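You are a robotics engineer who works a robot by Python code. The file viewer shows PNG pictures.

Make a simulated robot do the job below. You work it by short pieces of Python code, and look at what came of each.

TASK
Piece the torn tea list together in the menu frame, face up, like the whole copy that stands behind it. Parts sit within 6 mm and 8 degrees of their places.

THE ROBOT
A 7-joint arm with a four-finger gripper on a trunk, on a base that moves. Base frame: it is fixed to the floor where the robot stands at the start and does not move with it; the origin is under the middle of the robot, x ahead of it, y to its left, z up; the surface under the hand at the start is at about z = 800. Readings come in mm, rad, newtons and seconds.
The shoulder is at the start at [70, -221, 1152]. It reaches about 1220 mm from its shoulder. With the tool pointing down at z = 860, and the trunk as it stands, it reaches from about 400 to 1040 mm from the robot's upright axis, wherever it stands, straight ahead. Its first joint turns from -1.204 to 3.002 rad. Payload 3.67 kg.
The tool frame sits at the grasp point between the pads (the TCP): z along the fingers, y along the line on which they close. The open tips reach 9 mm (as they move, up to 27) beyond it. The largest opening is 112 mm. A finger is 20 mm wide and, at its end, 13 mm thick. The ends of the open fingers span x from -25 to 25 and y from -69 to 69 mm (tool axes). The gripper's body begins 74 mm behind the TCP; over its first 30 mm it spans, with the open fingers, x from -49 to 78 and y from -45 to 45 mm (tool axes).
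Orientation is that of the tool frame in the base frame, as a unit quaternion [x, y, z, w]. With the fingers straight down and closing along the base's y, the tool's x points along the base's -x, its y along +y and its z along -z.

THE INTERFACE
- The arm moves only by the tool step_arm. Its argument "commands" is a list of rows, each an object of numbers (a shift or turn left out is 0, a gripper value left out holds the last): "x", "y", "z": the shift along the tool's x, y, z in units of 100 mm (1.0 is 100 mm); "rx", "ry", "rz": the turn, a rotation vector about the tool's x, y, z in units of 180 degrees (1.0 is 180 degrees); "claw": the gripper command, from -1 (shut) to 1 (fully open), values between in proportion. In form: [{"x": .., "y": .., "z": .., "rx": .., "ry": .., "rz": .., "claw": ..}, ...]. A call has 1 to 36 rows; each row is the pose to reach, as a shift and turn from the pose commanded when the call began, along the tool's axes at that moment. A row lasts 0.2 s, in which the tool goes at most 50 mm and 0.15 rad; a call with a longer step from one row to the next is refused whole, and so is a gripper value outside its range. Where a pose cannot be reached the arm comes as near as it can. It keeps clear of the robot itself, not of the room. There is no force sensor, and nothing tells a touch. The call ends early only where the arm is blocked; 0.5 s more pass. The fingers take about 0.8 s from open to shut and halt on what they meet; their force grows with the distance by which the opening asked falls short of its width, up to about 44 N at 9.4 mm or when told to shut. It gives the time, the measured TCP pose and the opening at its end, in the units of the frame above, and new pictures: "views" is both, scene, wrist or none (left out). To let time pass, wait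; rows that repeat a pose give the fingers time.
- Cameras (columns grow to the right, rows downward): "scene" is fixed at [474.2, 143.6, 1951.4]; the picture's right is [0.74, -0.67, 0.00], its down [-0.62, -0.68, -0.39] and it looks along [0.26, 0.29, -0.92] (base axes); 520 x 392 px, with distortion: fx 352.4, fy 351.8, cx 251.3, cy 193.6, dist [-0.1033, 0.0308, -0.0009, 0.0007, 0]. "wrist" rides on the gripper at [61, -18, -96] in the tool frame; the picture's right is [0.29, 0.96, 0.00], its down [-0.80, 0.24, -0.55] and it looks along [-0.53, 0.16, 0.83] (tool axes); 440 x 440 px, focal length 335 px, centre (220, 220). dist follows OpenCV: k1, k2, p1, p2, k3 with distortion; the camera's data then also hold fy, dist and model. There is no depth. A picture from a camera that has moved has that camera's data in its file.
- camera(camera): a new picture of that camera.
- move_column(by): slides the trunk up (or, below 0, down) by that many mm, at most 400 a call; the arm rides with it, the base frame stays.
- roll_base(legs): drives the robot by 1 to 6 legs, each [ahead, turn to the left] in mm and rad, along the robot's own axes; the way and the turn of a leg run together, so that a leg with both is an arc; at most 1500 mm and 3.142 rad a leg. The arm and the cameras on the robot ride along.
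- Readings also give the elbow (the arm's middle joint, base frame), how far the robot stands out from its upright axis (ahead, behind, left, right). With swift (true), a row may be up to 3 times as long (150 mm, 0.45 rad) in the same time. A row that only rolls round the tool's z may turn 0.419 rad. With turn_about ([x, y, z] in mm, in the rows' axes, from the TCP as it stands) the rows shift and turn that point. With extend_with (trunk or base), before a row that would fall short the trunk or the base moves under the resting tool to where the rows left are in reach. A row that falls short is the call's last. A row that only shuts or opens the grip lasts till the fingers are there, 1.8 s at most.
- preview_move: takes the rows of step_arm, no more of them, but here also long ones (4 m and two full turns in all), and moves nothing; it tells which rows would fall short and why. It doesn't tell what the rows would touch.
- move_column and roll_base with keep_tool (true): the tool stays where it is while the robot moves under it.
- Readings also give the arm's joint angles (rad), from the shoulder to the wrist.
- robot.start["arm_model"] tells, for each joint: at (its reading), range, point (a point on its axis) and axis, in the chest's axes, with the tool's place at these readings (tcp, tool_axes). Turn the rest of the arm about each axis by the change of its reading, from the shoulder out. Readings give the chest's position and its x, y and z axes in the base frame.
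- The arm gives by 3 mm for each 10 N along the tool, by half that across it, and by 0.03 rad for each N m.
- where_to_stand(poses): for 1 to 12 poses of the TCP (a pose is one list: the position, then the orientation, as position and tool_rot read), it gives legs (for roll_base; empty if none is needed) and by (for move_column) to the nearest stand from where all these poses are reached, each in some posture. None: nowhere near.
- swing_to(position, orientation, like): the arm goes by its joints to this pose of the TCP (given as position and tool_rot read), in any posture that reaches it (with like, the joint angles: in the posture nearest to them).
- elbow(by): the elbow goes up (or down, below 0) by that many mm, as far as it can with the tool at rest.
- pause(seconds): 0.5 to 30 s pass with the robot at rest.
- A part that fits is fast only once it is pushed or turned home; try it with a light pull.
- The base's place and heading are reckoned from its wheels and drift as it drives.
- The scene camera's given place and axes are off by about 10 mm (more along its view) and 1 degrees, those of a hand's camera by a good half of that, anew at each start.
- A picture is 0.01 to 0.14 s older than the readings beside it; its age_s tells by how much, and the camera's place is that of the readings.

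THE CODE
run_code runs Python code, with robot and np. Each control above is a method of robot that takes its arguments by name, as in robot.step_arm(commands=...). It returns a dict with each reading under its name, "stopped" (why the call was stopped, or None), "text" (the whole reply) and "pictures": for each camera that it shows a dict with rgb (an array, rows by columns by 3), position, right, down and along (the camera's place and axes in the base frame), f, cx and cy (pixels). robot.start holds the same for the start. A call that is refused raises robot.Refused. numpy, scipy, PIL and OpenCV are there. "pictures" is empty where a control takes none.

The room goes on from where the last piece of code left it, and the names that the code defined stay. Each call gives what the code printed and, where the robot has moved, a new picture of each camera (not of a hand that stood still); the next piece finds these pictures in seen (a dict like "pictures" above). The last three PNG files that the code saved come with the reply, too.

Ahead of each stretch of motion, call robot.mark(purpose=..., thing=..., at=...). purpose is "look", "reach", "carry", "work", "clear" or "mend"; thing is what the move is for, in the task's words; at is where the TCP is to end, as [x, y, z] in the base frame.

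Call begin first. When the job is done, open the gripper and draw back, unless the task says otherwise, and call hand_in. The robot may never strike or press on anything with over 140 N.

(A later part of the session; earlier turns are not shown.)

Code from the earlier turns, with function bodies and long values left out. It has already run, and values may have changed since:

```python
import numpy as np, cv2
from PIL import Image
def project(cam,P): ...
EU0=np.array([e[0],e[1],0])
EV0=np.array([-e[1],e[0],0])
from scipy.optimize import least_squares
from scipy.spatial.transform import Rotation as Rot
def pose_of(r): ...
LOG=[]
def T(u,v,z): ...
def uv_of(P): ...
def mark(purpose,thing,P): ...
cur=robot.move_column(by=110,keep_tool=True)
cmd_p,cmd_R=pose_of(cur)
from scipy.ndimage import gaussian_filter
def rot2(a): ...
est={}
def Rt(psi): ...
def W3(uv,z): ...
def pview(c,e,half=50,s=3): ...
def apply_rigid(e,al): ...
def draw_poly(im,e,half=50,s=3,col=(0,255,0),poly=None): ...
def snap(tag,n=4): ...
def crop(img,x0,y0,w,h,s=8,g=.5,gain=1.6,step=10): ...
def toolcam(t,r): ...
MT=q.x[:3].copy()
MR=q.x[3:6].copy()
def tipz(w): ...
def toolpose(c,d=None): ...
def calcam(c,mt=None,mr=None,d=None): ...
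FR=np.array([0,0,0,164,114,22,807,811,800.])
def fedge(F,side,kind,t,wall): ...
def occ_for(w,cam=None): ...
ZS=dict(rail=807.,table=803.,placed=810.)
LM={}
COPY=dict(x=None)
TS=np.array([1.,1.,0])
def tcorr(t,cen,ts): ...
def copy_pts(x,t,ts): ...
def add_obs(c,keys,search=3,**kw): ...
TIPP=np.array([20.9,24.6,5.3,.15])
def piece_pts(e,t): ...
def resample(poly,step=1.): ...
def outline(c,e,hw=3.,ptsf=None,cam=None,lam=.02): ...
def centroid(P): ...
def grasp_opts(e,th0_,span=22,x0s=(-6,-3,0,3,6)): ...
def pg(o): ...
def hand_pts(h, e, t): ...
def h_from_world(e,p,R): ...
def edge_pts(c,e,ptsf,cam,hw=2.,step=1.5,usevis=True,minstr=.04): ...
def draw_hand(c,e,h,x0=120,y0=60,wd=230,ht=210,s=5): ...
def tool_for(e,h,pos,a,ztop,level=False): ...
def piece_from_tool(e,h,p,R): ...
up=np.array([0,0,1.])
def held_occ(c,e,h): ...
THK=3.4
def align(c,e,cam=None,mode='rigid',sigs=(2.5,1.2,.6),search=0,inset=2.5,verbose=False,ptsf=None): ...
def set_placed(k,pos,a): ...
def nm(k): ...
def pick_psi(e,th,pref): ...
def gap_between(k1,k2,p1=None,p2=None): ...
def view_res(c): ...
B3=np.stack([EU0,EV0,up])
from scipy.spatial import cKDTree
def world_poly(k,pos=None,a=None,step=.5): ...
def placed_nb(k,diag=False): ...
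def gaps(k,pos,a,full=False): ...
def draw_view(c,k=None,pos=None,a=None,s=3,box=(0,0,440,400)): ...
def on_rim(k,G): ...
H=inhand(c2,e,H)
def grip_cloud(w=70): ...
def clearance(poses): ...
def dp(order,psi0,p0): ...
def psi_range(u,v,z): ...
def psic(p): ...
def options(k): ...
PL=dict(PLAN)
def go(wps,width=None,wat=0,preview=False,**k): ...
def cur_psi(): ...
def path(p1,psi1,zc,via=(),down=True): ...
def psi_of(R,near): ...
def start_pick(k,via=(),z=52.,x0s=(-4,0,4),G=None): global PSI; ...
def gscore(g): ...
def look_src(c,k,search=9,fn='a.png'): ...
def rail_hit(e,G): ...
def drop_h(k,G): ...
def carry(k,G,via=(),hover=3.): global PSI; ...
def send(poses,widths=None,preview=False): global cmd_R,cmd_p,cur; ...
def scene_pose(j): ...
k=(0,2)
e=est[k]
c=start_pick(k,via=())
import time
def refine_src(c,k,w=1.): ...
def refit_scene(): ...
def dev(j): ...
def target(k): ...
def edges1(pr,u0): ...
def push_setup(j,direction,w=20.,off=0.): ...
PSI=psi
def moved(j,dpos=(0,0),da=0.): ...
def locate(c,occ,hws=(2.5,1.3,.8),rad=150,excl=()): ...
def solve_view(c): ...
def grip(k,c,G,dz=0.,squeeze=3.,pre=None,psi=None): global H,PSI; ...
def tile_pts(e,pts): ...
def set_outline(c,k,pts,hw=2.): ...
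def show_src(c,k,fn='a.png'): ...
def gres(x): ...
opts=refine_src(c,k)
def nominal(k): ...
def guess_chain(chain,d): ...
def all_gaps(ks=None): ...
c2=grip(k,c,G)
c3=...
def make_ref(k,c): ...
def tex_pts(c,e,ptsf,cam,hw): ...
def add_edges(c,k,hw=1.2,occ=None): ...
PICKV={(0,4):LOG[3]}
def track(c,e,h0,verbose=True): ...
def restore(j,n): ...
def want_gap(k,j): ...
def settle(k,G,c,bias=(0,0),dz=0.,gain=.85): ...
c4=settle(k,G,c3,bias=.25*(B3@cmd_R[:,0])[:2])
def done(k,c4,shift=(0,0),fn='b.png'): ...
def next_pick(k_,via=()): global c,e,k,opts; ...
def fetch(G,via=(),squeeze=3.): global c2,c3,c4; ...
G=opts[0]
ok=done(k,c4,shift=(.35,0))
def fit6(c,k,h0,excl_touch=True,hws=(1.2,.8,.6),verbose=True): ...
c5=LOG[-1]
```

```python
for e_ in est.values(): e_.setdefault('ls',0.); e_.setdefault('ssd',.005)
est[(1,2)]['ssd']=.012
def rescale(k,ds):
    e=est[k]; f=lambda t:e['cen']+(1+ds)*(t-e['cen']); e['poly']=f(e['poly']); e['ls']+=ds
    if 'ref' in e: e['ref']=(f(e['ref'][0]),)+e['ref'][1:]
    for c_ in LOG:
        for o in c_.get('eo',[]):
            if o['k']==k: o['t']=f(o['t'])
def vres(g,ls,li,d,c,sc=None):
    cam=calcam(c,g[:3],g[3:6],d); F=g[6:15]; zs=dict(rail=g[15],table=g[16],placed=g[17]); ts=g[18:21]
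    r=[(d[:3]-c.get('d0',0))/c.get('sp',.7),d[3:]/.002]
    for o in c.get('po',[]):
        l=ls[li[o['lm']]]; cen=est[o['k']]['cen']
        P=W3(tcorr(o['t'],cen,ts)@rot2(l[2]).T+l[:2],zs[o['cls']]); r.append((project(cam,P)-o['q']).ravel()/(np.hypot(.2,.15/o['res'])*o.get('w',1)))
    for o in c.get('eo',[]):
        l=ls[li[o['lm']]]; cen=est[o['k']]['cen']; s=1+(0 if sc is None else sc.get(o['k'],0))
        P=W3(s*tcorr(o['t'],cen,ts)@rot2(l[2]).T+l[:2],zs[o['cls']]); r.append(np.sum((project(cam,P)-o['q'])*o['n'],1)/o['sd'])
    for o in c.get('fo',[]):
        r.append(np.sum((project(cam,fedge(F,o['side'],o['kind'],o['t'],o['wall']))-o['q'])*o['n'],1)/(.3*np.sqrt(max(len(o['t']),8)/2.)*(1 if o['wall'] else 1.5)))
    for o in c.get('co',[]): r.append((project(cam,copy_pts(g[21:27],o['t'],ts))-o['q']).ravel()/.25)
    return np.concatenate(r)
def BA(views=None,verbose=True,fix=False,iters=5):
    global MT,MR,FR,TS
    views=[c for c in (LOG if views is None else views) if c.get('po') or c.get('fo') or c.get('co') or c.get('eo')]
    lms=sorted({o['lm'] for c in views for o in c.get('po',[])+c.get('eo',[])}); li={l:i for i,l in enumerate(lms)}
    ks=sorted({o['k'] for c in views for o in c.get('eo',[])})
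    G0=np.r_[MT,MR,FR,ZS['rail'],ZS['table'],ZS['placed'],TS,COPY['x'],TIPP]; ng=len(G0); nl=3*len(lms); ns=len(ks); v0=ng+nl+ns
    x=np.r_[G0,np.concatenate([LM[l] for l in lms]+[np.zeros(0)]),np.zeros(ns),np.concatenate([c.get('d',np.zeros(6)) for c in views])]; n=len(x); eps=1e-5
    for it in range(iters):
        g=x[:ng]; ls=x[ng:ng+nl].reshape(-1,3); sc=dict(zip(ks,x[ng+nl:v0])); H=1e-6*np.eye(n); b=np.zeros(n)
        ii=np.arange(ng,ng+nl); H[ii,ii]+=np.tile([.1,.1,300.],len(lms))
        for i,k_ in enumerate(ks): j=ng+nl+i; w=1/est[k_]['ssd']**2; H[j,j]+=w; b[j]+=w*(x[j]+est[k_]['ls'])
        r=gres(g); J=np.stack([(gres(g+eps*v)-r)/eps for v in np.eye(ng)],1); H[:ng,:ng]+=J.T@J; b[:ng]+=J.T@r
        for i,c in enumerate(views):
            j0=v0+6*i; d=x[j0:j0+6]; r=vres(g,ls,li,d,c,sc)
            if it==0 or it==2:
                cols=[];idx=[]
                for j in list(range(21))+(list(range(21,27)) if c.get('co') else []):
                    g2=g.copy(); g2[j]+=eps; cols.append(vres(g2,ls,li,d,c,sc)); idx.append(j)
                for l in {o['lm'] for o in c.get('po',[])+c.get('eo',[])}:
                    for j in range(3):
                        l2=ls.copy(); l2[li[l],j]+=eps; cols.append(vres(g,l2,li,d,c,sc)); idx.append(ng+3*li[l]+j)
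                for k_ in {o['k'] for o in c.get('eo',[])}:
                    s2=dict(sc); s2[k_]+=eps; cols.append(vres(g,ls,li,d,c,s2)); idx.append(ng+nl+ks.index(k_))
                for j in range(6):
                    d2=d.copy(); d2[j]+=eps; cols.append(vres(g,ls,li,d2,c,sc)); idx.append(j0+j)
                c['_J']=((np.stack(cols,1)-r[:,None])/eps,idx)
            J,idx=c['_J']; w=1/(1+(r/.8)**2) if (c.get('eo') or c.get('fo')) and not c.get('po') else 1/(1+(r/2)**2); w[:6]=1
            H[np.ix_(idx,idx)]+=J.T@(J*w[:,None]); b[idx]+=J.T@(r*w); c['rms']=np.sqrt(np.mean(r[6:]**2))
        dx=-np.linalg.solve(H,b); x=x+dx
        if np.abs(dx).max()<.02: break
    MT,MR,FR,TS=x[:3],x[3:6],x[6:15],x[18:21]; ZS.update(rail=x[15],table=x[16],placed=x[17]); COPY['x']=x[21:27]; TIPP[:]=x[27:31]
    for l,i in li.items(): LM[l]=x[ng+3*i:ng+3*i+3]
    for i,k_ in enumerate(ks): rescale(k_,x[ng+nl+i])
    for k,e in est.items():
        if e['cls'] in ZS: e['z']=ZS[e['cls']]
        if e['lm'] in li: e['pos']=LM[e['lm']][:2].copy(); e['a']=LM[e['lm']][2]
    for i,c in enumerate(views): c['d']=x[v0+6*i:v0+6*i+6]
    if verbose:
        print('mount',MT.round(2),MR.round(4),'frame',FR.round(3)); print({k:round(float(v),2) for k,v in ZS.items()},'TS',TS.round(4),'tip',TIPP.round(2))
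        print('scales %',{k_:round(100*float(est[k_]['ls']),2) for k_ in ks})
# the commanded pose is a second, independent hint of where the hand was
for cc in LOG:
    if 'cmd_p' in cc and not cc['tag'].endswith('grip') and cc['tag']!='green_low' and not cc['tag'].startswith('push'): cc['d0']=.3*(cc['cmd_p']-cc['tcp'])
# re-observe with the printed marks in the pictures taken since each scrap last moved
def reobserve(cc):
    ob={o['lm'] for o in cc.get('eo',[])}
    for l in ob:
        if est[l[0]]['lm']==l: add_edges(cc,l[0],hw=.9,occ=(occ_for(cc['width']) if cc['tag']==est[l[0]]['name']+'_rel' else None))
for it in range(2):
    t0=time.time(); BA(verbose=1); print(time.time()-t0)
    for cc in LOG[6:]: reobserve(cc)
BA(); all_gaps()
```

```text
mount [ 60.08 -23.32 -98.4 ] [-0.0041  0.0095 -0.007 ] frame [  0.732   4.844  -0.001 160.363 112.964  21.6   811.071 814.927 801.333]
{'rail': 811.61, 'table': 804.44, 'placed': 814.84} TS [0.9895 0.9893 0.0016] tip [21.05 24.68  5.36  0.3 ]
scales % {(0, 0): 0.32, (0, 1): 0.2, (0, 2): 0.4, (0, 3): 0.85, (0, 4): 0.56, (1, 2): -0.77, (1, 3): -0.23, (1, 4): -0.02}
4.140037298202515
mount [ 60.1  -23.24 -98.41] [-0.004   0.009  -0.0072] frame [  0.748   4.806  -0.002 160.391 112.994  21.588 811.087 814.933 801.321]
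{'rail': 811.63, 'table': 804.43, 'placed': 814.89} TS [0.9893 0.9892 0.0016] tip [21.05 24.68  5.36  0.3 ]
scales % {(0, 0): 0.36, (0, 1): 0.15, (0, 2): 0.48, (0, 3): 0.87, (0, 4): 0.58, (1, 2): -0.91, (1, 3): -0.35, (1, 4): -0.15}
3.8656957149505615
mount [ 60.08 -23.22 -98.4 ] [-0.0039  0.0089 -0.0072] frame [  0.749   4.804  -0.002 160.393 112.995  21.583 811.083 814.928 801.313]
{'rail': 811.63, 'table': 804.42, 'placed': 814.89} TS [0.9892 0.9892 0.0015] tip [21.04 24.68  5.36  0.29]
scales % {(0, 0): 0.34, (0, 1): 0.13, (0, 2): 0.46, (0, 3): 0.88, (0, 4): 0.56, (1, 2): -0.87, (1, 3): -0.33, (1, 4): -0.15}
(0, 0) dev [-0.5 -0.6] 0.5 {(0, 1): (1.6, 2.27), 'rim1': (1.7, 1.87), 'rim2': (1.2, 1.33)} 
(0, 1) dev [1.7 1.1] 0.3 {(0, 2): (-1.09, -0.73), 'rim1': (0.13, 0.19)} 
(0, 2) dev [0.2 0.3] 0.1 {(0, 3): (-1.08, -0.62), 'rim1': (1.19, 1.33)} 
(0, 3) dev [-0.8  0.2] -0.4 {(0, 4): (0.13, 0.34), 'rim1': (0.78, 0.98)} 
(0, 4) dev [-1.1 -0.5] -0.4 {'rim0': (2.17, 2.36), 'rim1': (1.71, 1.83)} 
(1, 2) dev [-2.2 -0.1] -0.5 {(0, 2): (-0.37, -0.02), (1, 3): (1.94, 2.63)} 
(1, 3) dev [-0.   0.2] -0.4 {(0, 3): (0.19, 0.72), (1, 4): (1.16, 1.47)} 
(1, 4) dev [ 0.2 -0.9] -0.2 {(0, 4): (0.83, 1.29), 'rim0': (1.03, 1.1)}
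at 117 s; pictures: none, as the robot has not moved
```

```python
_snap2=snap
def snap(tag,n=4):
    c=_snap2(tag,n)
    if not tag.endswith('grip') and not tag.startswith('push'): c['d0']=.3*(c['cmd_p']-c['tcp']); c['d']=np.r_[c['d0'],0,0,0]
    return c
def refine_src(c,k,w=2.):
    e=est[k]; add_obs(c,[k],search=0,inset=2.)
    for o in c['po']: o['w']=w
    BA(verbose=0,iters=3)
    al=align(c,e,inset=2.,sigs=(1.2,.6)); apply_rigid(e,al); o,vis=outline(c,e,hw=1.5); e['poly']=o; LM[e['lm']]=np.r_[e['pos'],e['a']]
    a2=align(c,e,mode='sim',sigs=(.6,),inset=2.)
    print('refined: d',c['d'][:3].round(1),'scale left',round(a2['x'][3]/30,4),'extent',e['poly'].min(0).round(2),e['poly'].max(0).round(2))
    for j in est:
        if j!=k and est[j].get('fine') and abs(j[0]-k[0])+abs(j[1]-k[1])==1:
            A,d=gap_between(k,j)
            if len(d): print('  template gap to',j,np.percentile(d,[10,50,80]).round(2))
    return sorted(grasp_opts(e,PL[k][0],span=12,x0s=(-6,-4,-2,0,2,4,6)),key=gscore)
def size_from_grip(k,G,c2):
    """the depth at which the fingertips touched, and the opening, tell the scrap's true size"""
    global H
    e=est[k]; H,_=fit6(c2,k,H,verbose=False); B=hand_pts(H,e,resample(e['poly'],.5)); m=(abs(B[:,0])>5)&(abs(B[:,0])<25); span=np.ptp(B[m,1])
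    s=[0,(c2['width']+.55)/span-1]; w=[1/.006**2,1/.006**2]
    if c2['touch'] and c2['tcp'][2]-c2['cmd_p'][2]>.9: s.append((tipz(c2['width'])+.25-1.95-H[2])/(H[2]-MT[2])); w.append(1/.003**2)
    ds=np.dot(s,w)/np.sum(w); rescale(k,ds); e['ls']=0.; e['ssd']=1/np.sqrt(np.sum(w)); H,_=fit6(c2,k,H,verbose=False)
    print('size cues %',np.round(100*np.array(s),2),'-> h',H[:3].round(2),np.degrees(H[3:]).round(2))
def fetch(G,via=(),squeeze=3.,bias=(0,0)):
    global c2,c3,c4
    make_ref(k,PICKV[k]); t_=rail_hit(e,G); c2=grip(k,c,G,squeeze=squeeze); c2['touch']=t_
    if not c2['ok']: Image.fromarray(draw_hand(c2,e,H)).save('a.png'); return False
    size_from_grip(k,G,c2); c3=carry(k,G,via); ex=(B3@cmd_R[:,0])[:2]
    c4=settle(k,G,c3,bias=.1*ex+bias); Image.fromarray(draw_view(c4)).resize((990,900)).save('a.png'); return True
def release(k,c,shift=(0,0)):
    e=est[k]; w=c['width']; pos,a,z=piece_from_tool(e,H,*toolpose(c)); mark('clear',nm(k),cmd_p+up*26)
    if np.any(shift): p=cmd_p+shift[0]*EU0+shift[1]*EV0; send([(p,cmd_R)]*3,[None,None,w+10])
    else: send([(cmd_p,cmd_R)],[w+10])
    c2=snap(e['name']+'_rel',6); h2=H.copy(); h2[2]+=z-ZS['placed']; h2[4:]=0; locate(c2,held_occ(c2,e,h2))
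    h2[2]=toolpose(c2)[0][2]-ZS['placed']; tc=toolcam(MT,MR); cc=dict(c2); cc['occ']=occ_for(c2['width'])
    for hw in(2.5,1.2):
        pf=lambda t:hand_pts(h2,e,t); t,q,n=[np.concatenate(x) for x in zip(edge_pts(cc,e,pf,tc,hw=hw),tex_pts(cc,e,pf,tc,hw))]; h0=h2.copy()
        h2=least_squares(lambda x:np.r_[np.sum((project(tc,hand_pts(x,e,t))-q)*n,1)/.4,x[4:]/.001,(x[2]-h0[2])/.2],h2,loss='cauchy',f_scale=2).x
    p2,a2,z2=piece_from_tool(e,h2,*toolpose(c2)); tp=target(k); set_placed(k,p2,a2); h2,zz=fit6(c2,k,h2); c2['zz']=zz
    print('in-hand shift',(h2[:3]-H[:3]).round(2),round(np.degrees(h2[3]-H[3]),2),'| off target',(p2-tp[0]).round(2),round(np.degrees(a2-tp[1]),2))
    add_edges(c2,k,hw=1.,occ=occ_for(c2['width'])); c2['h']=h2
    return c2
def done(k,c4,shift=(0,0),fn='b.png'):
    e=est[k]; c5=release(k,c4,shift=shift); BA(verbose=0); g=gaps(k,e['pos'],e['a']); pn,an=nominal(k)
    for j,e_ in est.items():
        if e_.get('loose') and sum(len(o['t']) for o in c5['eo'] if o['k']==j)>70: e_['loose']=False
    print('placed',k,'vs nominal',(e['pos']-pn).round(2),round(np.degrees(e['a']-an),2),g,'frame',FR[:5].round(2),'scale',round(e['ls']*100,2))
    Image.fromarray(draw_view(c5)).resize((990,900)).save(fn); zz=c5['zz']
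    ok=bool(np.ptp(zz)<1.5 and zz.mean()<1.1 and min(v[1] for v in g.values())>-.6); print('flat',ok); return ok
next_pick((1,1))
```

```text
t 121.0 n 16 uvz [275.3 215.8 864.4] err [-0.3 -1.6  0.8] rot [ 0.0008  0.0044 -0.0007] w 81.4 j7 0.164 elbow z 1288.4 stopped None
(1, 1) [274.5 214. ] 116.8 ncc 0.88 vis 1.0 scale -0.0222
refined: d [0.5 0.  0.4] scale left -0.0176 extent [-101.12   -4.85] [-27.2   57.33]
  template gap to (0, 1) [0.8  1.1  1.34]
  template gap to (1, 2) [0.16 0.78 1.04]
th 81.0 x0 0 W 56.8 depth 1.40 [-64.   25.8] [0.  0.1 0.  0. ] [-13.  16.  -7.   6.]
th 81.0 x0 -2 W 57.3 depth 0.94 [-66.   25.9] [0.  0.1 0.6 0. ] [-11.  18.  -6.   6.]
th 81.0 x0 4 W 57.7 depth 1.02 [-60.1  24.7] [0.  0.1 0.  1.6] [-17.  12.  -6.   6.]
at 121 s; pictures: scene, wrist, a.png
```

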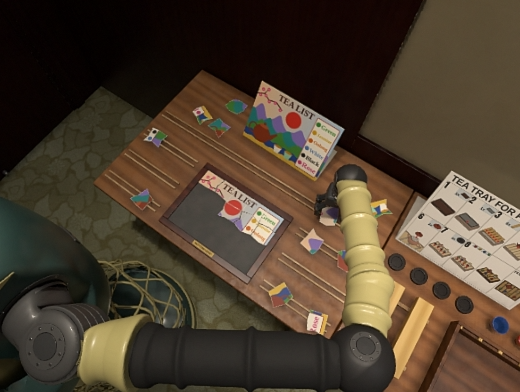

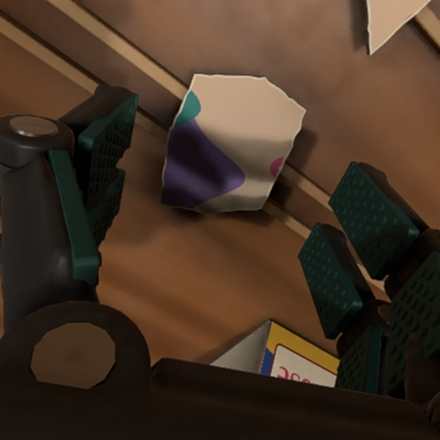

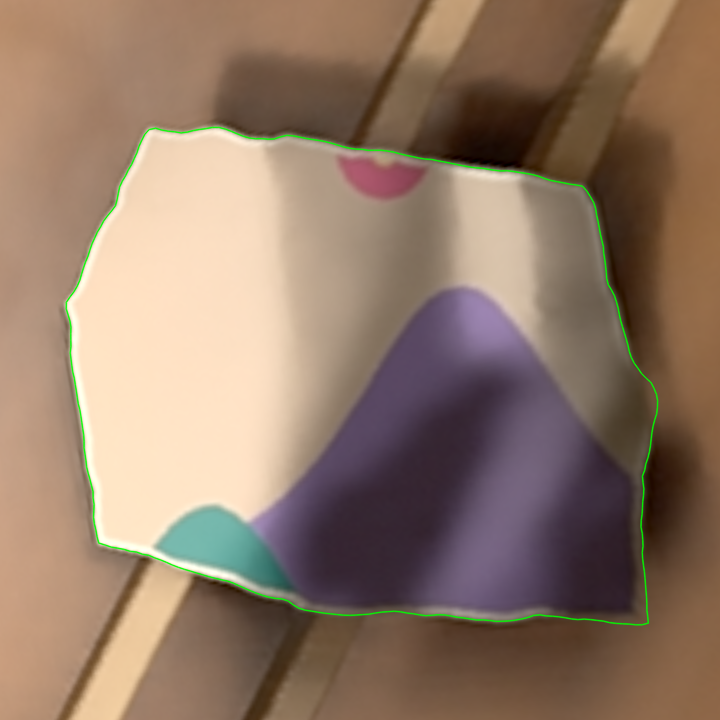

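```python
def show_enh(c,k,fn='a.png',poly=True):
    e=est[k]; a=pview(c,e,45,12); l=np.log(np.clip(a,0,None)+5); l=l-gaussian_filter(l.mean(-1),40)[...,None]
    im=np.clip(128+l*150,0,255); Image.fromarray(draw_poly(im,e,45,12) if poly else im.astype(np.uint8)).save(fn)
show_enh(c,k)
```

```text
at 121 s; pictures: a.png
```

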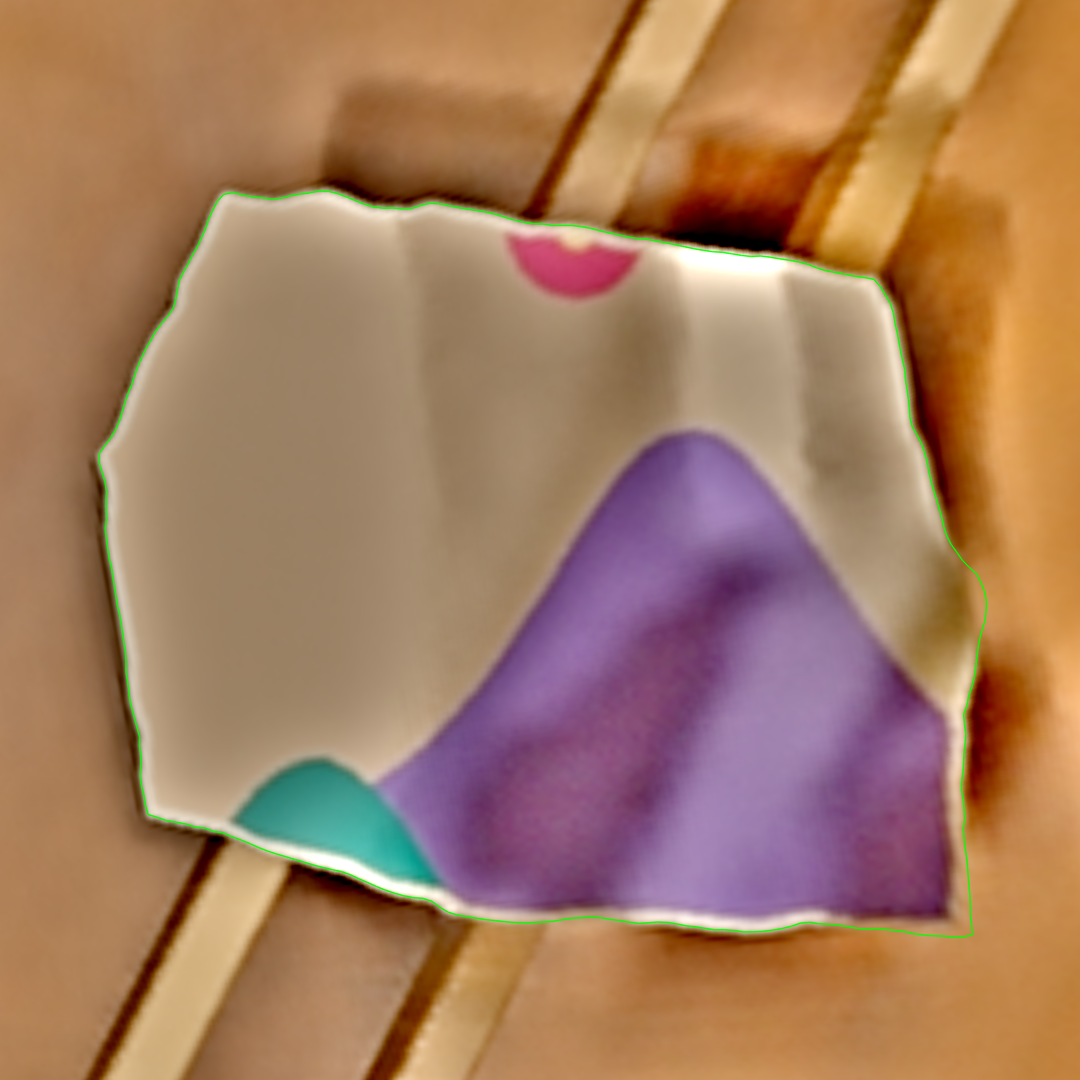

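```python
def patch(e,pts,s=12):
    pts=np.array(pts,float); t=e['cen']+np.c_[(pts[:,0]-45*s)/s,(45*s-pts[:,1])/s]; B=e['poly']; n=len(B)
    i0=np.linalg.norm(B-t[0],axis=1).argmin(); i1=np.linalg.norm(B-t[-1],axis=1).argmin()
    if (i1-i0)%n>n/2: i0,i1,t=i1,i0,t[::-1]
    keep=[(i1+1+i)%n for i in range((i0-i1-1)%n)]; e['poly']=resample(np.r_[B[keep],t],.8)
patch(e,[(943,527),(958,565),(971,600),(976,635),(971,680),(964,720),(962,800),(964,880),(962,930),(900,929),(835,924)])
opts=sorted(grasp_opts(e,PL[k][0],span=12,x0s=(-2,0,2)),key=gscore); G=opts[0]; pg(G)
def want_gap(k,j):
    if isinstance(j,str): return .85
    return 1.0 if (j[0]==k[0] and k==(1,1)) else .72
fetch(G)
```

```text
th 81.0 x0 0 W 56.9 depth 1.33 [-64.2  25.8] [0.  0.1 0.1 0. ] [-13.  16.  -7.   6.]
t 122.6 n 6 uvz [276.8 215.1 833.8] err [ 0.3 -1.   2.1] rot [0.0014 0.0025 0.0004] w 56.3 j7 0.194 elbow z 1273.8 stopped None
in hand [ 1.63  2.43 22.56] yaw 170.71 tilt [ 0.47 -0.45] n 81 res 0.17 y span -28.68 28.51 tip 25.1
grip ok True overlap 2.54 touch True
size cues % [ 0.   -0.53  0.53] -> h [ 1.49  2.46 22.86] [170.84   0.26  -0.31]
t 127.7 n 19 uvz [-65.   32.1 847. ] err [-0.6  0.1  1.7] rot [0.0014 0.0015 0.0007] w 56.3 j7 3.0 elbow z 1052.7 stopped None
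held: change [ 0.07 -0.1  -0.01] [ 0.09  0.   -0.01] n 98 40 res 0.21
d [ 0.  -1.7 -0.9] sd [0.06 0.05 0.11] off target [ 1.04 -0.37] 0.01 height 8.32 {(0, 0): (-0.25, 2.04), (0, 1): (0.34, 1.21), (0, 2): (2.21, 3.13), (1, 2): (-0.31, -0.04)}
step [-0.95  0.32 -3.66] 0.0
t 128.2 n 1 uvz [-66.5  31.7 841.6] err [-1.1 -0.6 -0. ] rot [0.0014 0.0015 0.0021] w 56.3 j7 2.998 elbow z 1051.8 stopped None
held: change [-0. -0. -0.] [ 0.03  0.   -0.  ] n 96 41 res 0.2
d [ 1.1 -1.1  1.7] sd [0.05 0.05 0.1 ] off target [-0.81  0.42] 0.01 height 5.62 {(0, 0): (-1.26, 1.35), (0, 1): (-0.38, 0.73), (0, 2): (3.45, 3.79), (1, 2): (1.32, 1.69)}
track err [ 1.12 -0.25  0.77] -> [0.21 0.22 1.72] [0.0018 0.0023]
at 128 s; pictures: scene, wrist, a.png
```

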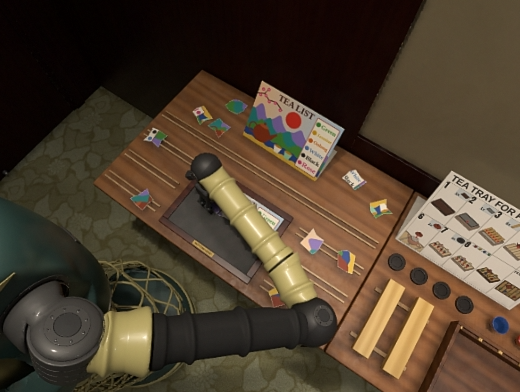

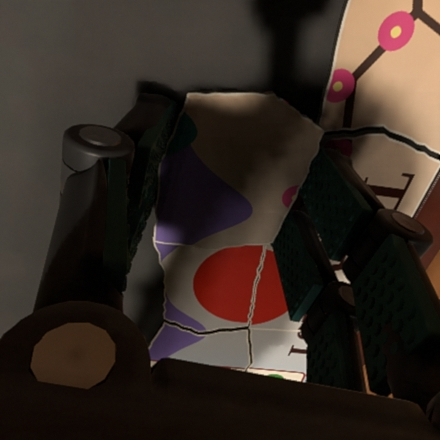

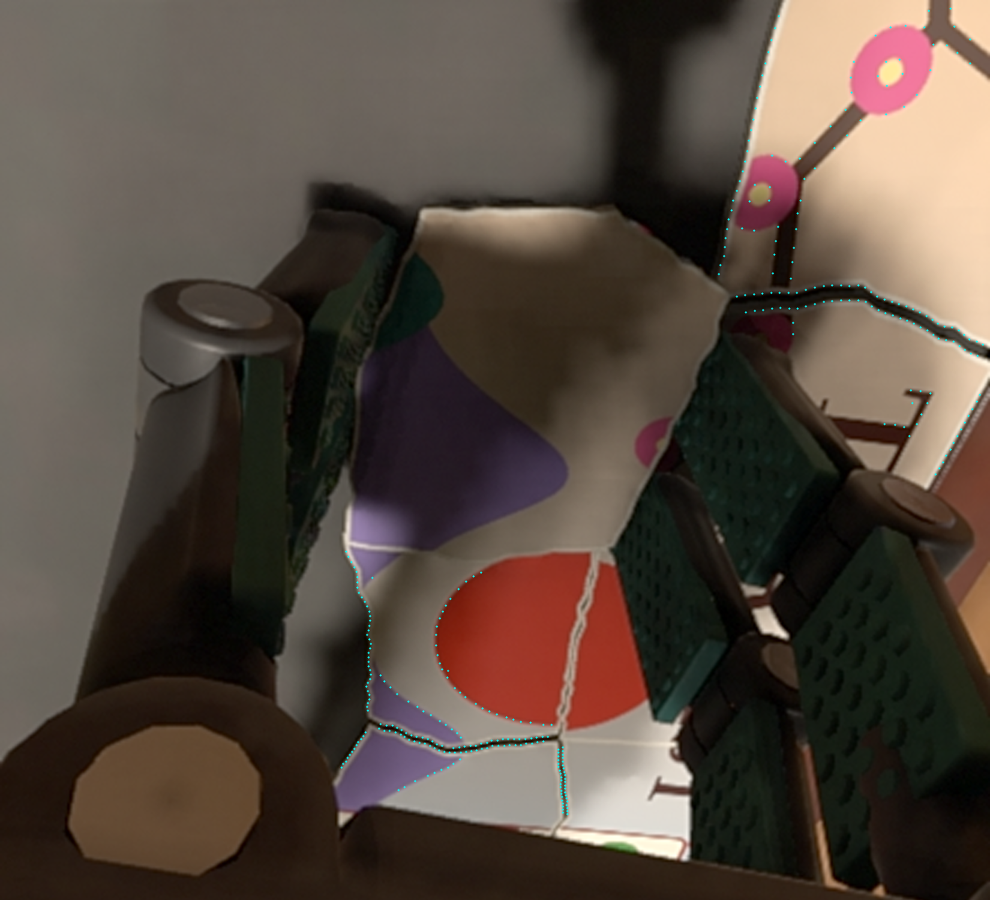

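```python
def target(k,floor=.25):
    pn,an=nominal(k); x=np.r_[pn,an]
    for it in range(4):
        g=gaps(k,x[:2],x[2],True)
        def f(x):
            A=world_poly(k,x[:2],x[2]); r=[(x[:2]-pn)/2.,[(x[2]-an)/.012]]
            for j,(ii,B,N,_) in g.items():
                d0=np.sum((A[ii]-B)*N,1)
                if isinstance(j,str) or abs(j[0]-k[0])+abs(j[1]-k[1])==1:
                    d=d0-want_gap(k,j); r.append(np.where(d<0,1.3*d,d)/(.35*np.sqrt(len(ii)))); r.append(np.minimum(d0-floor+.15,0)/.5)
                else: r.append(np.minimum(d0-floor,0)*(np.linalg.norm(A[ii]-B,axis=1)<abs(d0)+.6)/.2)
            return np.concatenate(r)
        x=least_squares(f,x,x_scale=[1,1,.02]).x
    return x[:2],x[2]
tp=target(k); print(tp[0]-nominal(k)[0],np.degrees(tp[1]),gaps(k,*tp))
c4=settle(k,G,c4,gain=1.)
```

```text
[-1.69207723  0.94925636] -0.6165845041357747 {(0, 0): (0.12, 2.14), (0, 1): (0.84, 1.9), (0, 2): (2.65, 3.43), (1, 2): (0.15, 0.33)}
step [ 1.61 -1.49 -1.06] -0.54
t 128.7 n 1 uvz [-64.9  32.1 842.5] err [-1.1  1.3  1.9] rot [-0.0015  0.0014  0.003 ] w 56.3 j7 3.007 elbow z 1050.1 stopped None
held: change [ 0.01  0.01 -0.01] [-0.02  0.   -0.  ] n 95 41 res 0.19
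d [-1.  -1.3 -0.8] sd [0.06 0.05 0.11] off target [-0.3  -0.21] -0.0 height 3.95 {(0, 0): (0.29, 2.26), (0, 1): (1.03, 2.14), (0, 2): (3.0, 3.64), (1, 2): (0.38, 0.66)}
track err [0.21 0.22 1.72] -> [-0.11  0.02  1.11] [0.0023 0.0019]
at 129 s; pictures: scene, wrist
```

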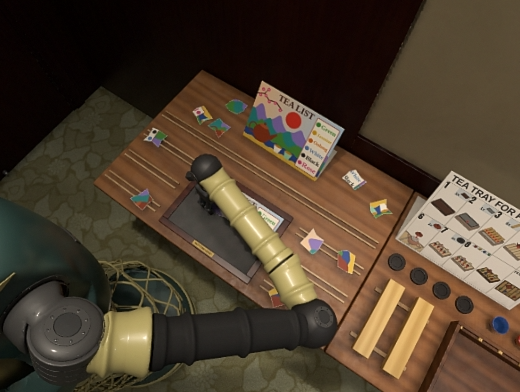

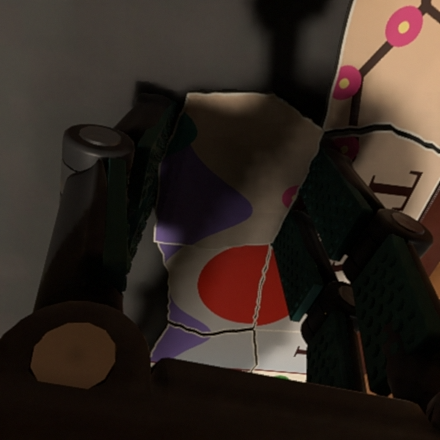

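```python
ok=done(k,c4); all_gaps(); print(cur['text'])
kk=(1,0); print(est[kk]['poly'].min(0))
def slot(k,axis):
    """play left for scrap k between its placed neighbour and the rim, from the neighbour's offset"""
    j=(k[0],k[1]+1) if axis==0 else (k[0]-1,k[1]); e_=est[j]
    edge=(FR[3]-160.3*TS[0]) if axis==0 else (FR[4]-112.6*TS[1])
    return edge+.7+(e_['pos']-(FR[:2]+rot2(FR[2])@tcorr(e_['cen'],np.array([0,.28]),TS)))[axis]
print('slot',slot(kk,0))
```

```text
t 129.3 n 1 uvz [-64.6  32.2 842.2] err [-0.8  1.4  1.6] rot [0.0014 0.0015 0.003 ] w 66.1 j7 3.005 elbow z 1051.0 stopped None
(1, 1) h [ 2.16  2.53 26.76] [170.64   0.39  -0.44] n 115 42 res 0.21 z over level: mean -0.20 min -0.70 max 0.32
in-hand shift [0.58 0.17 3.92] -0.31 | off target [-0.46  0.07] 0.42
placed (1, 1) vs nominal [-2.26  0.95] -0.1 {(0, 0): (0.18, 2.15), (0, 1): (1.04, 2.06), (0, 2): (3.12, 3.69), (1, 2): (0.45, 0.77)} frame [  0.65   4.85  -0.   160.43 113.03] scale -0.07
flat True
(0, 0) dev [-0.5 -0.7] 0.5 {(0, 1): (1.46, 2.17), 'rim1': (1.75, 1.93), 'rim2': (1.23, 1.37)} 
(0, 1) dev [1.6 1.2] 0.3 {(0, 2): (-1.04, -0.69), 'rim1': (0.09, 0.16)} 
(0, 2) dev [0.1 0.3] 0.1 {(0, 3): (-1.05, -0.59), 'rim1': (1.14, 1.28)} 
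(0, 3) dev [-0.8  0.3] -0.5 {(0, 4): (0.17, 0.41), 'rim1': (0.73, 0.94)} 
(0, 4) dev [-1.  -0.5] -0.4 {'rim0': (2.19, 2.36), 'rim1': (1.69, 1.82)} 
(1, 1) dev [-2.3  1. ] -0.1 {(0, 1): (1.04, 2.06), (1, 2): (0.45, 0.77)} 
(1, 2) dev [-2.3  0. ] -0.4 {(0, 2): (-0.51, -0.16), (1, 3): (1.58, 2.33)} 
(1, 3) dev [-0.1  0.1] -0.4 {(0, 3): (0.23, 0.75), (1, 4): (1.13, 1.48)} 
(1, 4) dev [ 0.3 -0.9] -0.2 {(0, 4): (0.81, 1.27), 'rim0': (1.02, 1.09)} 
time: 129.3
position: [705.5, 561.4, 842.2]
tool_rot: [0.687, 0.726, 0.0, -0.001]
width: 66.1
joint angles: [1.023, 0.817, 1.792, 2.182, -1.981, -1.625, 3.005]
elbow: [631.5, 84.8, 1051.0]
joints allow a turn about the tool's z of: [0.0, -6.109]
trunk travel left (down, up): [-691.0, 149.0]
robot x, y, heading: [134.5, 580.6, 0.181]
stands out: [613.0, 280.0, 300.0, 662.0]
chest position: [134.1, 581.2, 1243.8]
chest axes: [[0.9842, 0.1772, -0.0002], [-0.1772, 0.9842, 0.0004], [0.0003, -0.0003, 1.0]]
[-161.8    -3.75]
slot 0.16999667573914667
at 129 s; pictures: scene, wrist, b.png
```

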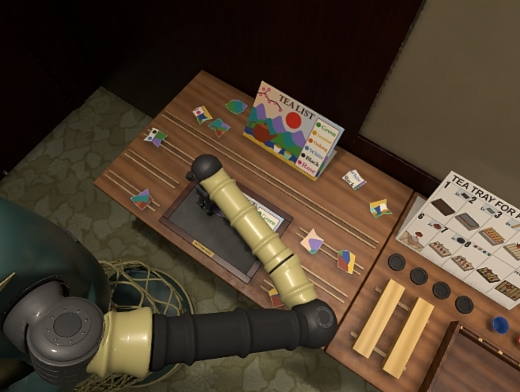

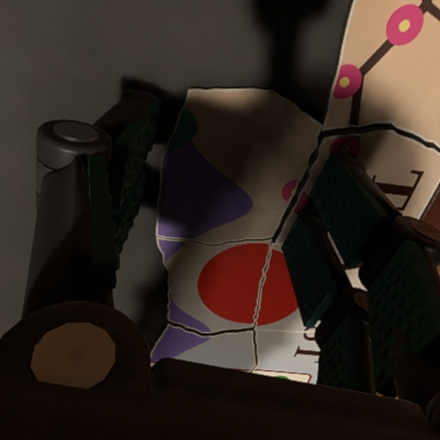

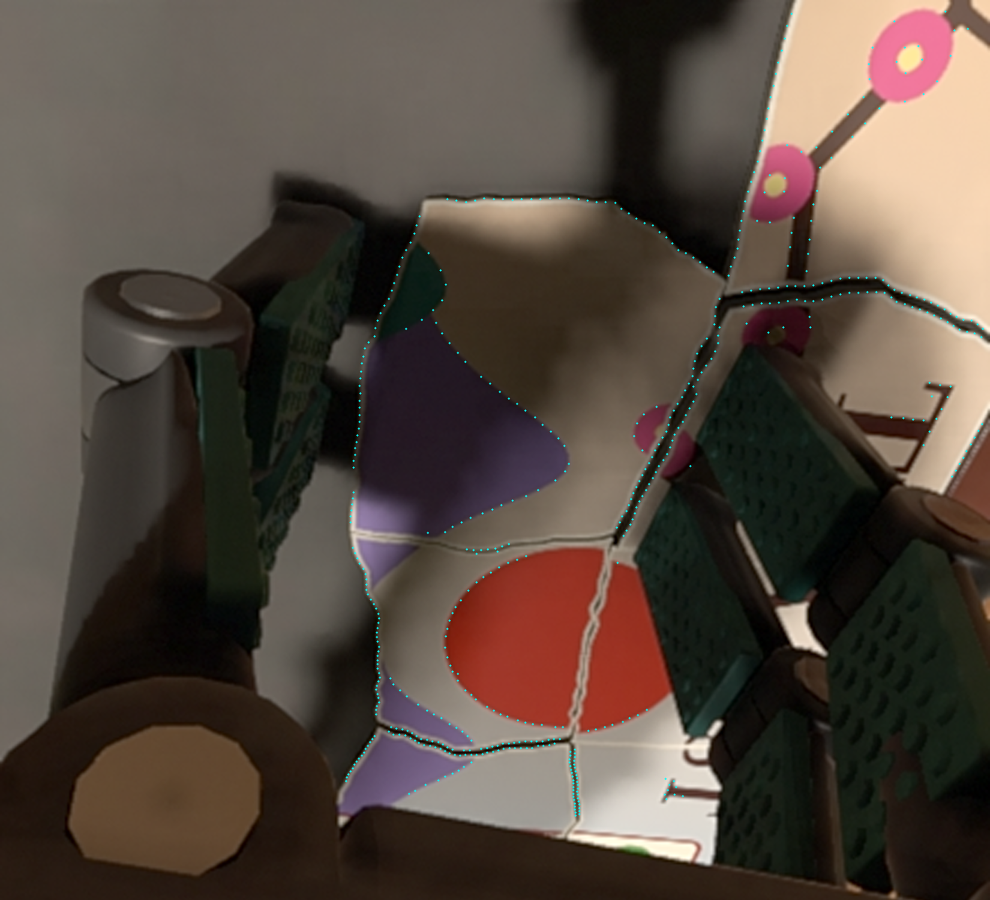

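```python
def nudge_in(j,d,psi,w=12.,off=0.,back=4.,what='a row',lift=13.):
    global PSI
    d=np.array(d,float); uvc=push_setup(j,d,w=w,off=off); D=d[0]*EU0+d[1]*EV0
    P=T(*(uvc-back*d),ZS['placed']-THK+tipz(w)+1.1+.4); mark('work',what+' of the tea list, to close its gaps',P+(back+3)*D)
    A=cmd_p+up*lift; Bq=P.copy(); Bq[2]=max(A[2],P[2]+13)
    go([(A,cmd_R),(Bq,Rt(psi)),(P,Rt(psi))],width=w,wat=1,blend=7,vmax=26,slow_end=.25); PSI=psi
    cp=snap('push_in',6); locate(cp,occ_for(cp['width'])); tp=uv_of(toolpose(cp)[0]); gap=(push_setup(j,d,w=w,off=off+(tp[:2]-uvc)@[-d[1],d[0]])-tp[:2])@d
    print('tool',tp.round(1),'to touch',gap.round(2),'tip over floor',round(tp[2]-(ZS['placed']-THK+tipz(w)+1.1),2)); return cp,gap
def nudge(chain,d,dist,gap,others=()):
    d=np.array(d,float); D=d[0]*EU0+d[1]*EV0; P0=cmd_p.copy(); step=gap+dist; old={j:(est[j]['pos'].copy(),est[j]['a']) for j in chain}
    send([(P0+D*step*f,cmd_R) for f in((.45,.8,1) if step>3 else (.6,1))])
    moved(chain[0],d*dist*.8)
    for a_,b_ in zip(chain[:-1],chain[1:]):
        g=gaps(b_,est[b_]['pos'],est[b_]['a'])[a_][0]+.7
        if g<.5: moved(b_,max(0,-g)*d)
    for j in others: moved(j)
    cp=snap('push_end',6); locate(cp,occ_for(cp['width']),hws=(2.5,2,1.3,.8))
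    for j in chain: print(j,'moved',(est[j]['pos']-old[j][0]).round(2),round(np.degrees(est[j]['a']-old[j][1]),2),'pts',sum(len(o['t']) for o in cp['eo'] if o['k']==j))
    Image.fromarray(draw_view(cp)).resize((990,900)).save('a.png'); return cp
cp1,gap=nudge_in((1,1),(1,0),np.radians(-90),off=1.,what='the second row')
cp2=nudge([(1,1),(1,2),(1,3),(1,4)],(1,0),3.2,gap); print('slot',slot((1,0),0)); all_gaps()
```

```text
touch at -36.51 -34.69 apex -36.51 8.4
t 131.0 n 7 uvz [-130.7   32.6  841.3] err [-0.3  0.7  1.8] rot [0.    0.    0.001] w 12.5 j7 2.93 elbow z 1037.7 stopped None
touch at -36.51 -34.69 apex -36.51 8.3
tool [-129.7   32.   841.5] to touch 3.31 tip over floor 2.38
t 131.9 n 3 uvz [-123.8   32.1  840.7] err [0.1 0.2 1.2] rot [0.    0.    0.001] w 12.5 j7 2.922 elbow z 1036.8 stopped None
(1, 1) moved [ 3.26 -0.56] -0.37 pts 22
(1, 2) moved [1.39 0.  ] 0.0 pts 0
(1, 3) moved [0. 0.] 0.0 pts 0
(1, 4) moved [0. 0.] 0.0 pts 0
slot 3.4271612864801826
(0, 0) dev [-0.5 -0.7] 0.5 {(0, 1): (1.46, 2.17), 'rim1': (1.75, 1.93), 'rim2': (1.23, 1.37)} 
(0, 1) dev [1.6 1.2] 0.3 {(0, 2): (-1.04, -0.69), 'rim1': (0.09, 0.16)} 
(0, 2) dev [0.1 0.3] 0.1 {(0, 3): (-1.05, -0.59), 'rim1': (1.14, 1.28)} 
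(0, 3) dev [-0.8  0.3] -0.5 {(0, 4): (0.17, 0.41), 'rim1': (0.73, 0.94)} 
(0, 4) dev [-1.  -0.5] -0.4 {'rim0': (2.19, 2.36), 'rim1': (1.69, 1.82)} 
(1, 1) dev [1.  0.4] -0.5 {(0, 1): (1.8, 2.02), (1, 2): (-1.29, -1.0)} loose
(1, 2) dev [-0.9  0. ] -0.4 {(0, 2): (-0.2, -0.04), (1, 3): (0.32, 1.02)} loose
(1, 3) dev [-0.1  0.1] -0.4 {(0, 3): (0.23, 0.75), (1, 4): (1.13, 1.48)} 
(1, 4) dev [ 0.3 -0.9] -0.2 {(0, 4): (0.81, 1.27), 'rim0': (1.02, 1.09)}
at 132 s; pictures: scene, wrist, a.png
```

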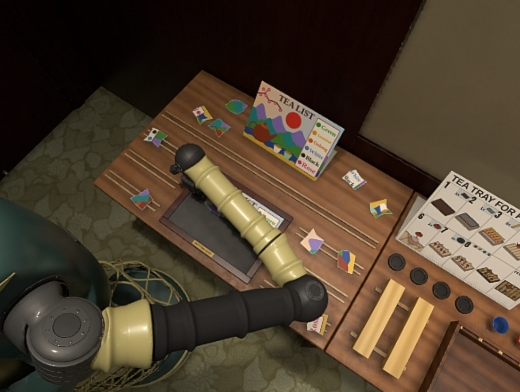

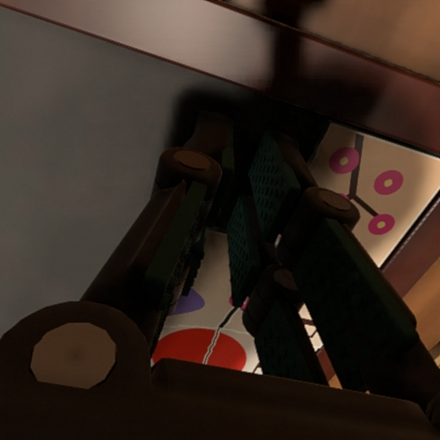

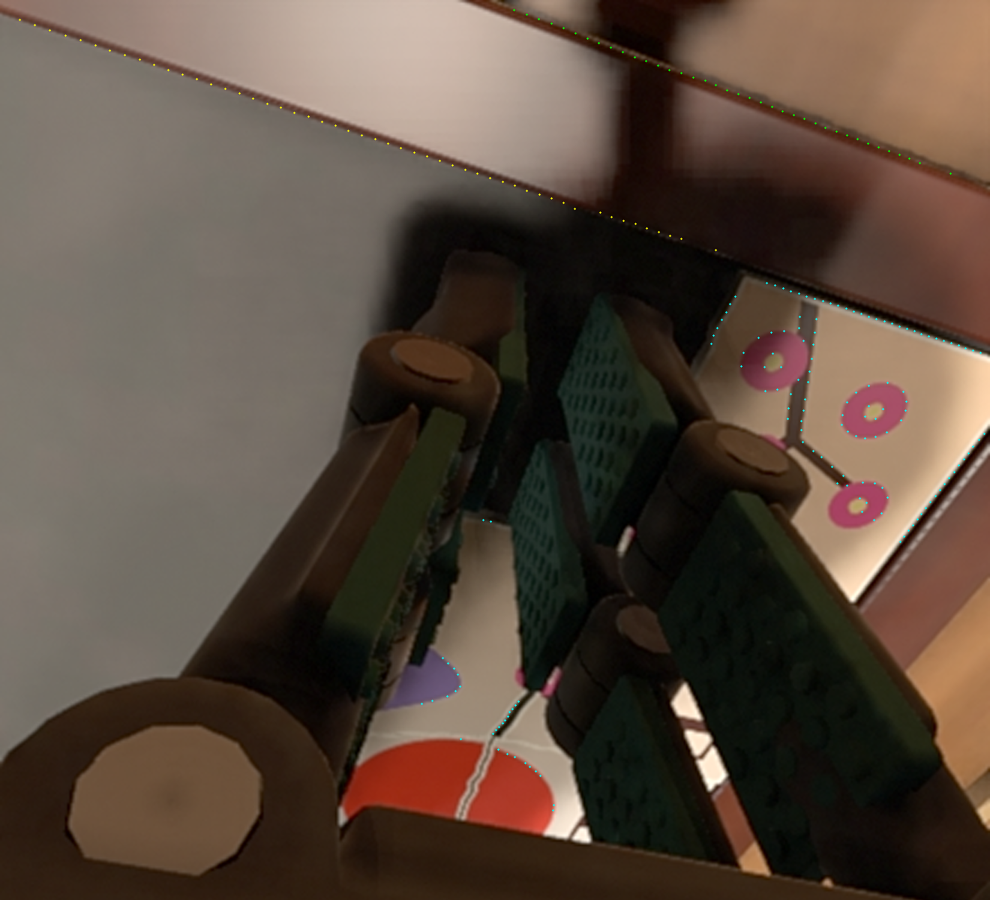

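```python
mark('clear','the second row of the tea list',cmd_p+up*28)
go([(cmd_p-2*EU0+up*28,cmd_R)],width=84,wat=1,vmax=30)
r=robot.elbow(by=440); cur=r; print(r['text']); p_,R_=pose_of(r); print((B3@(p_-cmd_p)).round(1),Rot.from_matrix(R_@cmd_R.T).as_rotvec().round(4))
```

```text
t 132.8 n 3 uvz [-127.1   31.6  868.3] err [-1.2 -0.3  0.8] rot [ 0.0016 -0.0012  0.001 ] w 83.9 j7 2.939 elbow z 1047.0 stopped None
Traceback (most recent call last):
  File "code80", line 4, in <module>
    r=robot.elbow(by=440); cur=r; print(r['text']); p_,R_=pose_of(r); print((B3@(p_-cmd_p)).round(1),Rot.from_matrix(R_@cmd_R.T).as_rotvec().round(4))
Refused: 440 is not a number from -400 to 400
at 133 s; pictures: scene, wrist
```

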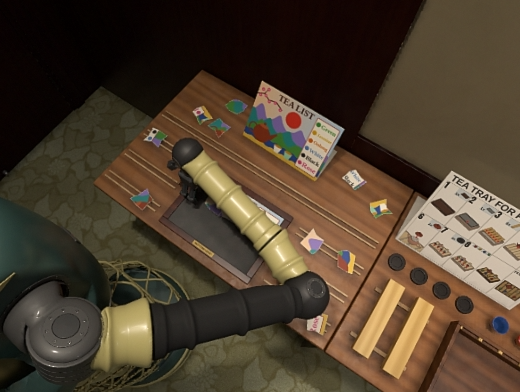

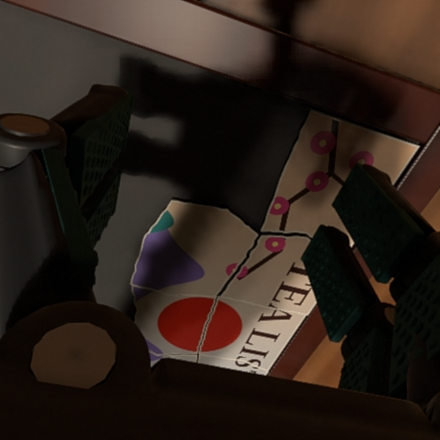

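```python
def survey(tag='survey'):
    cs=snap(tag,6); locate(cs,occ_for(cs['width']),hws=(2.5,2,1.3,.8),rad=230); BA(verbose=0)
    for j,e_ in est.items():
        if e_.get('loose') and sum(len(o['t']) for o in cs['eo'] if o['k']==j)>60: e_['loose']=False
    return cs
cs=survey(); all_gaps([(1,1),(1,2),(1,3)]); print('slot',slot((1,0),0))
r=robot.elbow(by=400); cur=r; print(r['joint angles'],r['elbow']); p_,R_=pose_of(r); print((B3@(p_-cmd_p)).round(1),Rot.from_matrix(R_@cmd_R.T).as_rotvec().round(4))
def start_pick(k,via=(),z=52.,x0s=(-4,0,4),G=None):
    global PSI
    e=est[k]; th,pk,pl=PL[k]
    if G is None:
        o=grasp_opts(e,th,span=10,x0s=x0s); G=min(o,key=gscore) if o else dict(th=np.radians(th),g=centroid(resample(e['poly'])),W=62)
    psi=pick_psi(e,G['th'],np.radians(pk)); P=piece_pts(e,G['g']); mark('reach',nm(k),P+up*22.6); P=P+up*z
    w=path(P,psi,868,via,down=False)
    if np.linalg.norm(w[0][0]-cmd_p)<3: w=w[1:]
    go(w,width=min(G['W']+24,100),wat=2,blend=22); PSI=psi
    c=snap(e['name']+'_pick',6); c['occ']=occ_for(c['width']); return c
def show_src(c,k,fn='a.png'): show_enh(c,k,fn)
next_pick((1,0))
```

```text
(1, 1) dev [1.5 0.4] -1.2 {(0, 1): (1.44, 1.94), (1, 2): (-1.18, -0.5)} 
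(1, 2) dev [-0.1  0.1] 0.5 {(0, 2): (-0.32, -0.04), (1, 3): (-0.48, 0.31)} loose
(1, 3) dev [-0.   0.2] -0.4 {(0, 3): (0.23, 0.76), (1, 4): (1.14, 1.48)} 
slot 3.9980345918150606
[1.318, 0.707, 1.506, 2.168, -1.859, -1.491, 3.004] [697.5, 141.7, 1137.1]
[-1.2 -0.4  0.7] [ 0.0016 -0.0012  0.001 ]
t 137.1 n 13 uvz [281.6 102.8 863.8] err [ 3.3 -2.5  0.4] rot [ 0.0062 -0.0037 -0.0006] w 83.9 j7 0.726 elbow z 1212.0 stopped None
(1, 0) [277.3 104.4] 79.5 ncc 0.898 vis 1.0 scale -0.0201
refined: d [0.5 1.1 0.3] scale left -0.0168 extent [-160.6    -3.34] [-90.27  57.62]
  template gap to (0, 0) [0.88 0.99 1.1 ]
  template gap to (1, 1) [-0.06  0.07  0.19]
th 92.5 x0 0 W 58.4 depth 1.59 [-129.5   26.5] [0.  0.1 0.  2.1] [-24.  19.  -6.   6.]
th 92.5 x0 -2 W 58.2 depth 1.67 [-131.5   26.6] [0.  0.2 0.  1.1] [-23.  21.  -6.   5.]
th 92.5 x0 -4 W 57.9 depth 1.63 [-133.5   26.6] [0.  0.2 0.  0.3] [-21.  23.  -6.   5.]
at 137 s; pictures: scene, wrist, a.png
```

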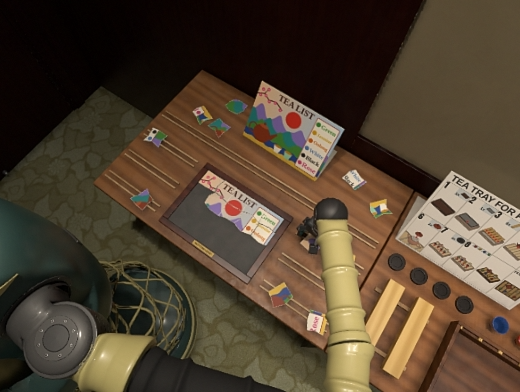

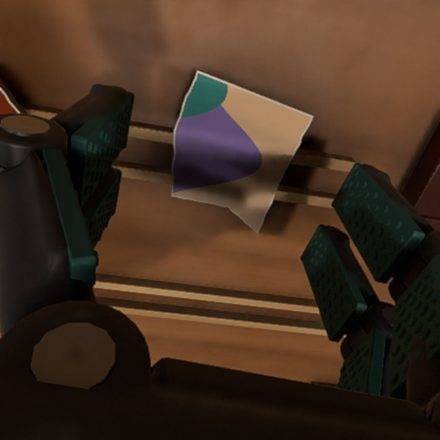

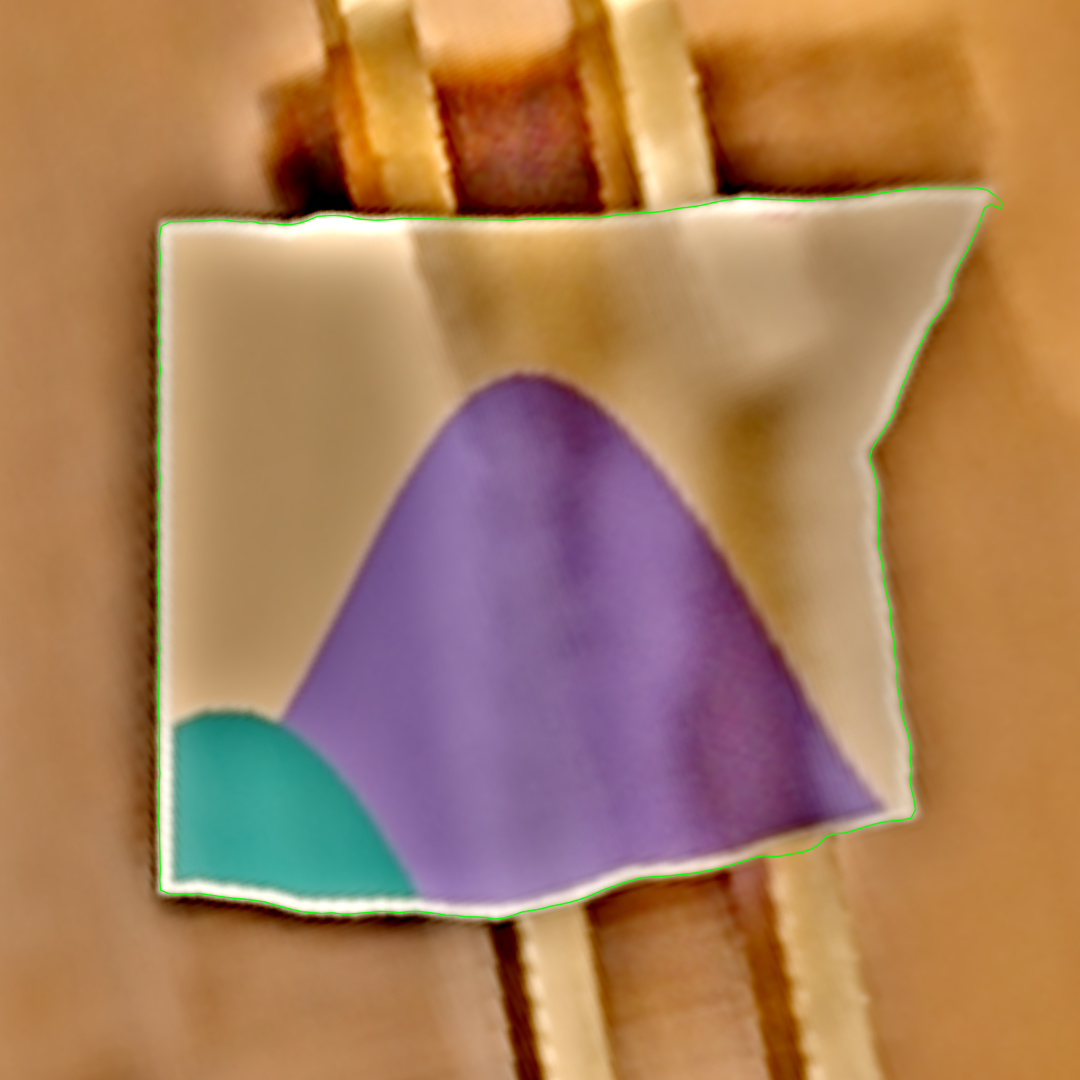

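```python
patch(e,[(965,188),(992,189),(984,212),(975,232)]); patch(e,[(750,859),(790,846),(830,835),(850,831)])
r=robot.elbow(by=300); cur=r; print(r['joint angles'],r['elbow']); p_,R_=pose_of(r); print((B3@(p_-cmd_p)).round(1),Rot.from_matrix(R_@cmd_R.T).as_rotvec().round(4))
opts=sorted(grasp_opts(e,PL[k][0],span=12,x0s=(-4,-2,0)),key=gscore); G=[g for g in opts if g['x0']==-2][0]; pg(G)
make_ref(k,PICKV[k])
cb=snap(e['name']+'_pick2',4); cb['occ']=occ_for(cb['width']); add_edges(cb,k,hw=3); solve_view(cb); add_edges(cb,k,hw=1.2); solve_view(cb); print(cb['d'][:3]); c=cb
pos,a=target(k); print(gaps(k,pos,a))
def want_gap(k,j): return .85 if isinstance(j,str) else .72
t_=rail_hit(e,G); c2=grip(k,c,G); c2['touch']=t_
if c2['ok']:
    size_from_grip(k,G,c2); pos,a=target(k); Pf,Rf=tool_for(e,H,pos,a,ZS['placed']+8)
    print(go(path(Pf,psi_of(Rf,-1.57),866),preview=True)); print(cur['joint angles'],cur['elbow'])
```

```text
[2.32, 0.552, -0.079, 1.906, -0.782, -0.428, 0.349] [633.9, 162.4, 1508.6]
[ 4.2 -1.8 -1.2] [ 0.0064 -0.0077 -0.0046]
th 92.5 x0 -2 W 58.1 depth 1.72 [-131.6   26.6] [0.  0.1 0.  1.2] [-23.  21.  -6.   6.]
[0.30542945 2.34134813 3.51781076]
{(0, 0): (0.55, 0.73), (0, 1): (4.05, 4.43), (1, 1): (0.94, 1.49), 'rim2': (1.48, 1.53)}
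t 142.7 n 6 uvz [277.1 101.3 833.8] err [-0.4 -0.8  2.3] rot [ 0.      0.     -0.0035] w 57.2 j7 0.368 elbow z 1488.1 stopped None
in hand [-2.53  1.72 23.76] yaw -177.19 tilt [ 0.04 -0.52] n 119 res 0.17 y span -28.97 29.4 tip 24.98
grip ok True overlap 1.22 touch True
size cues % [ 0.   -1.04 -0.58] -> h [-2.15  1.56 23.01] [-177.17   -0.01   -0.43]
every row is in reach
[2.257, 0.532, -0.073, 1.892, -0.78, -0.384, 0.368] [653.5, 178.4, 1488.1]
at 143 s; pictures: scene, wrist
```

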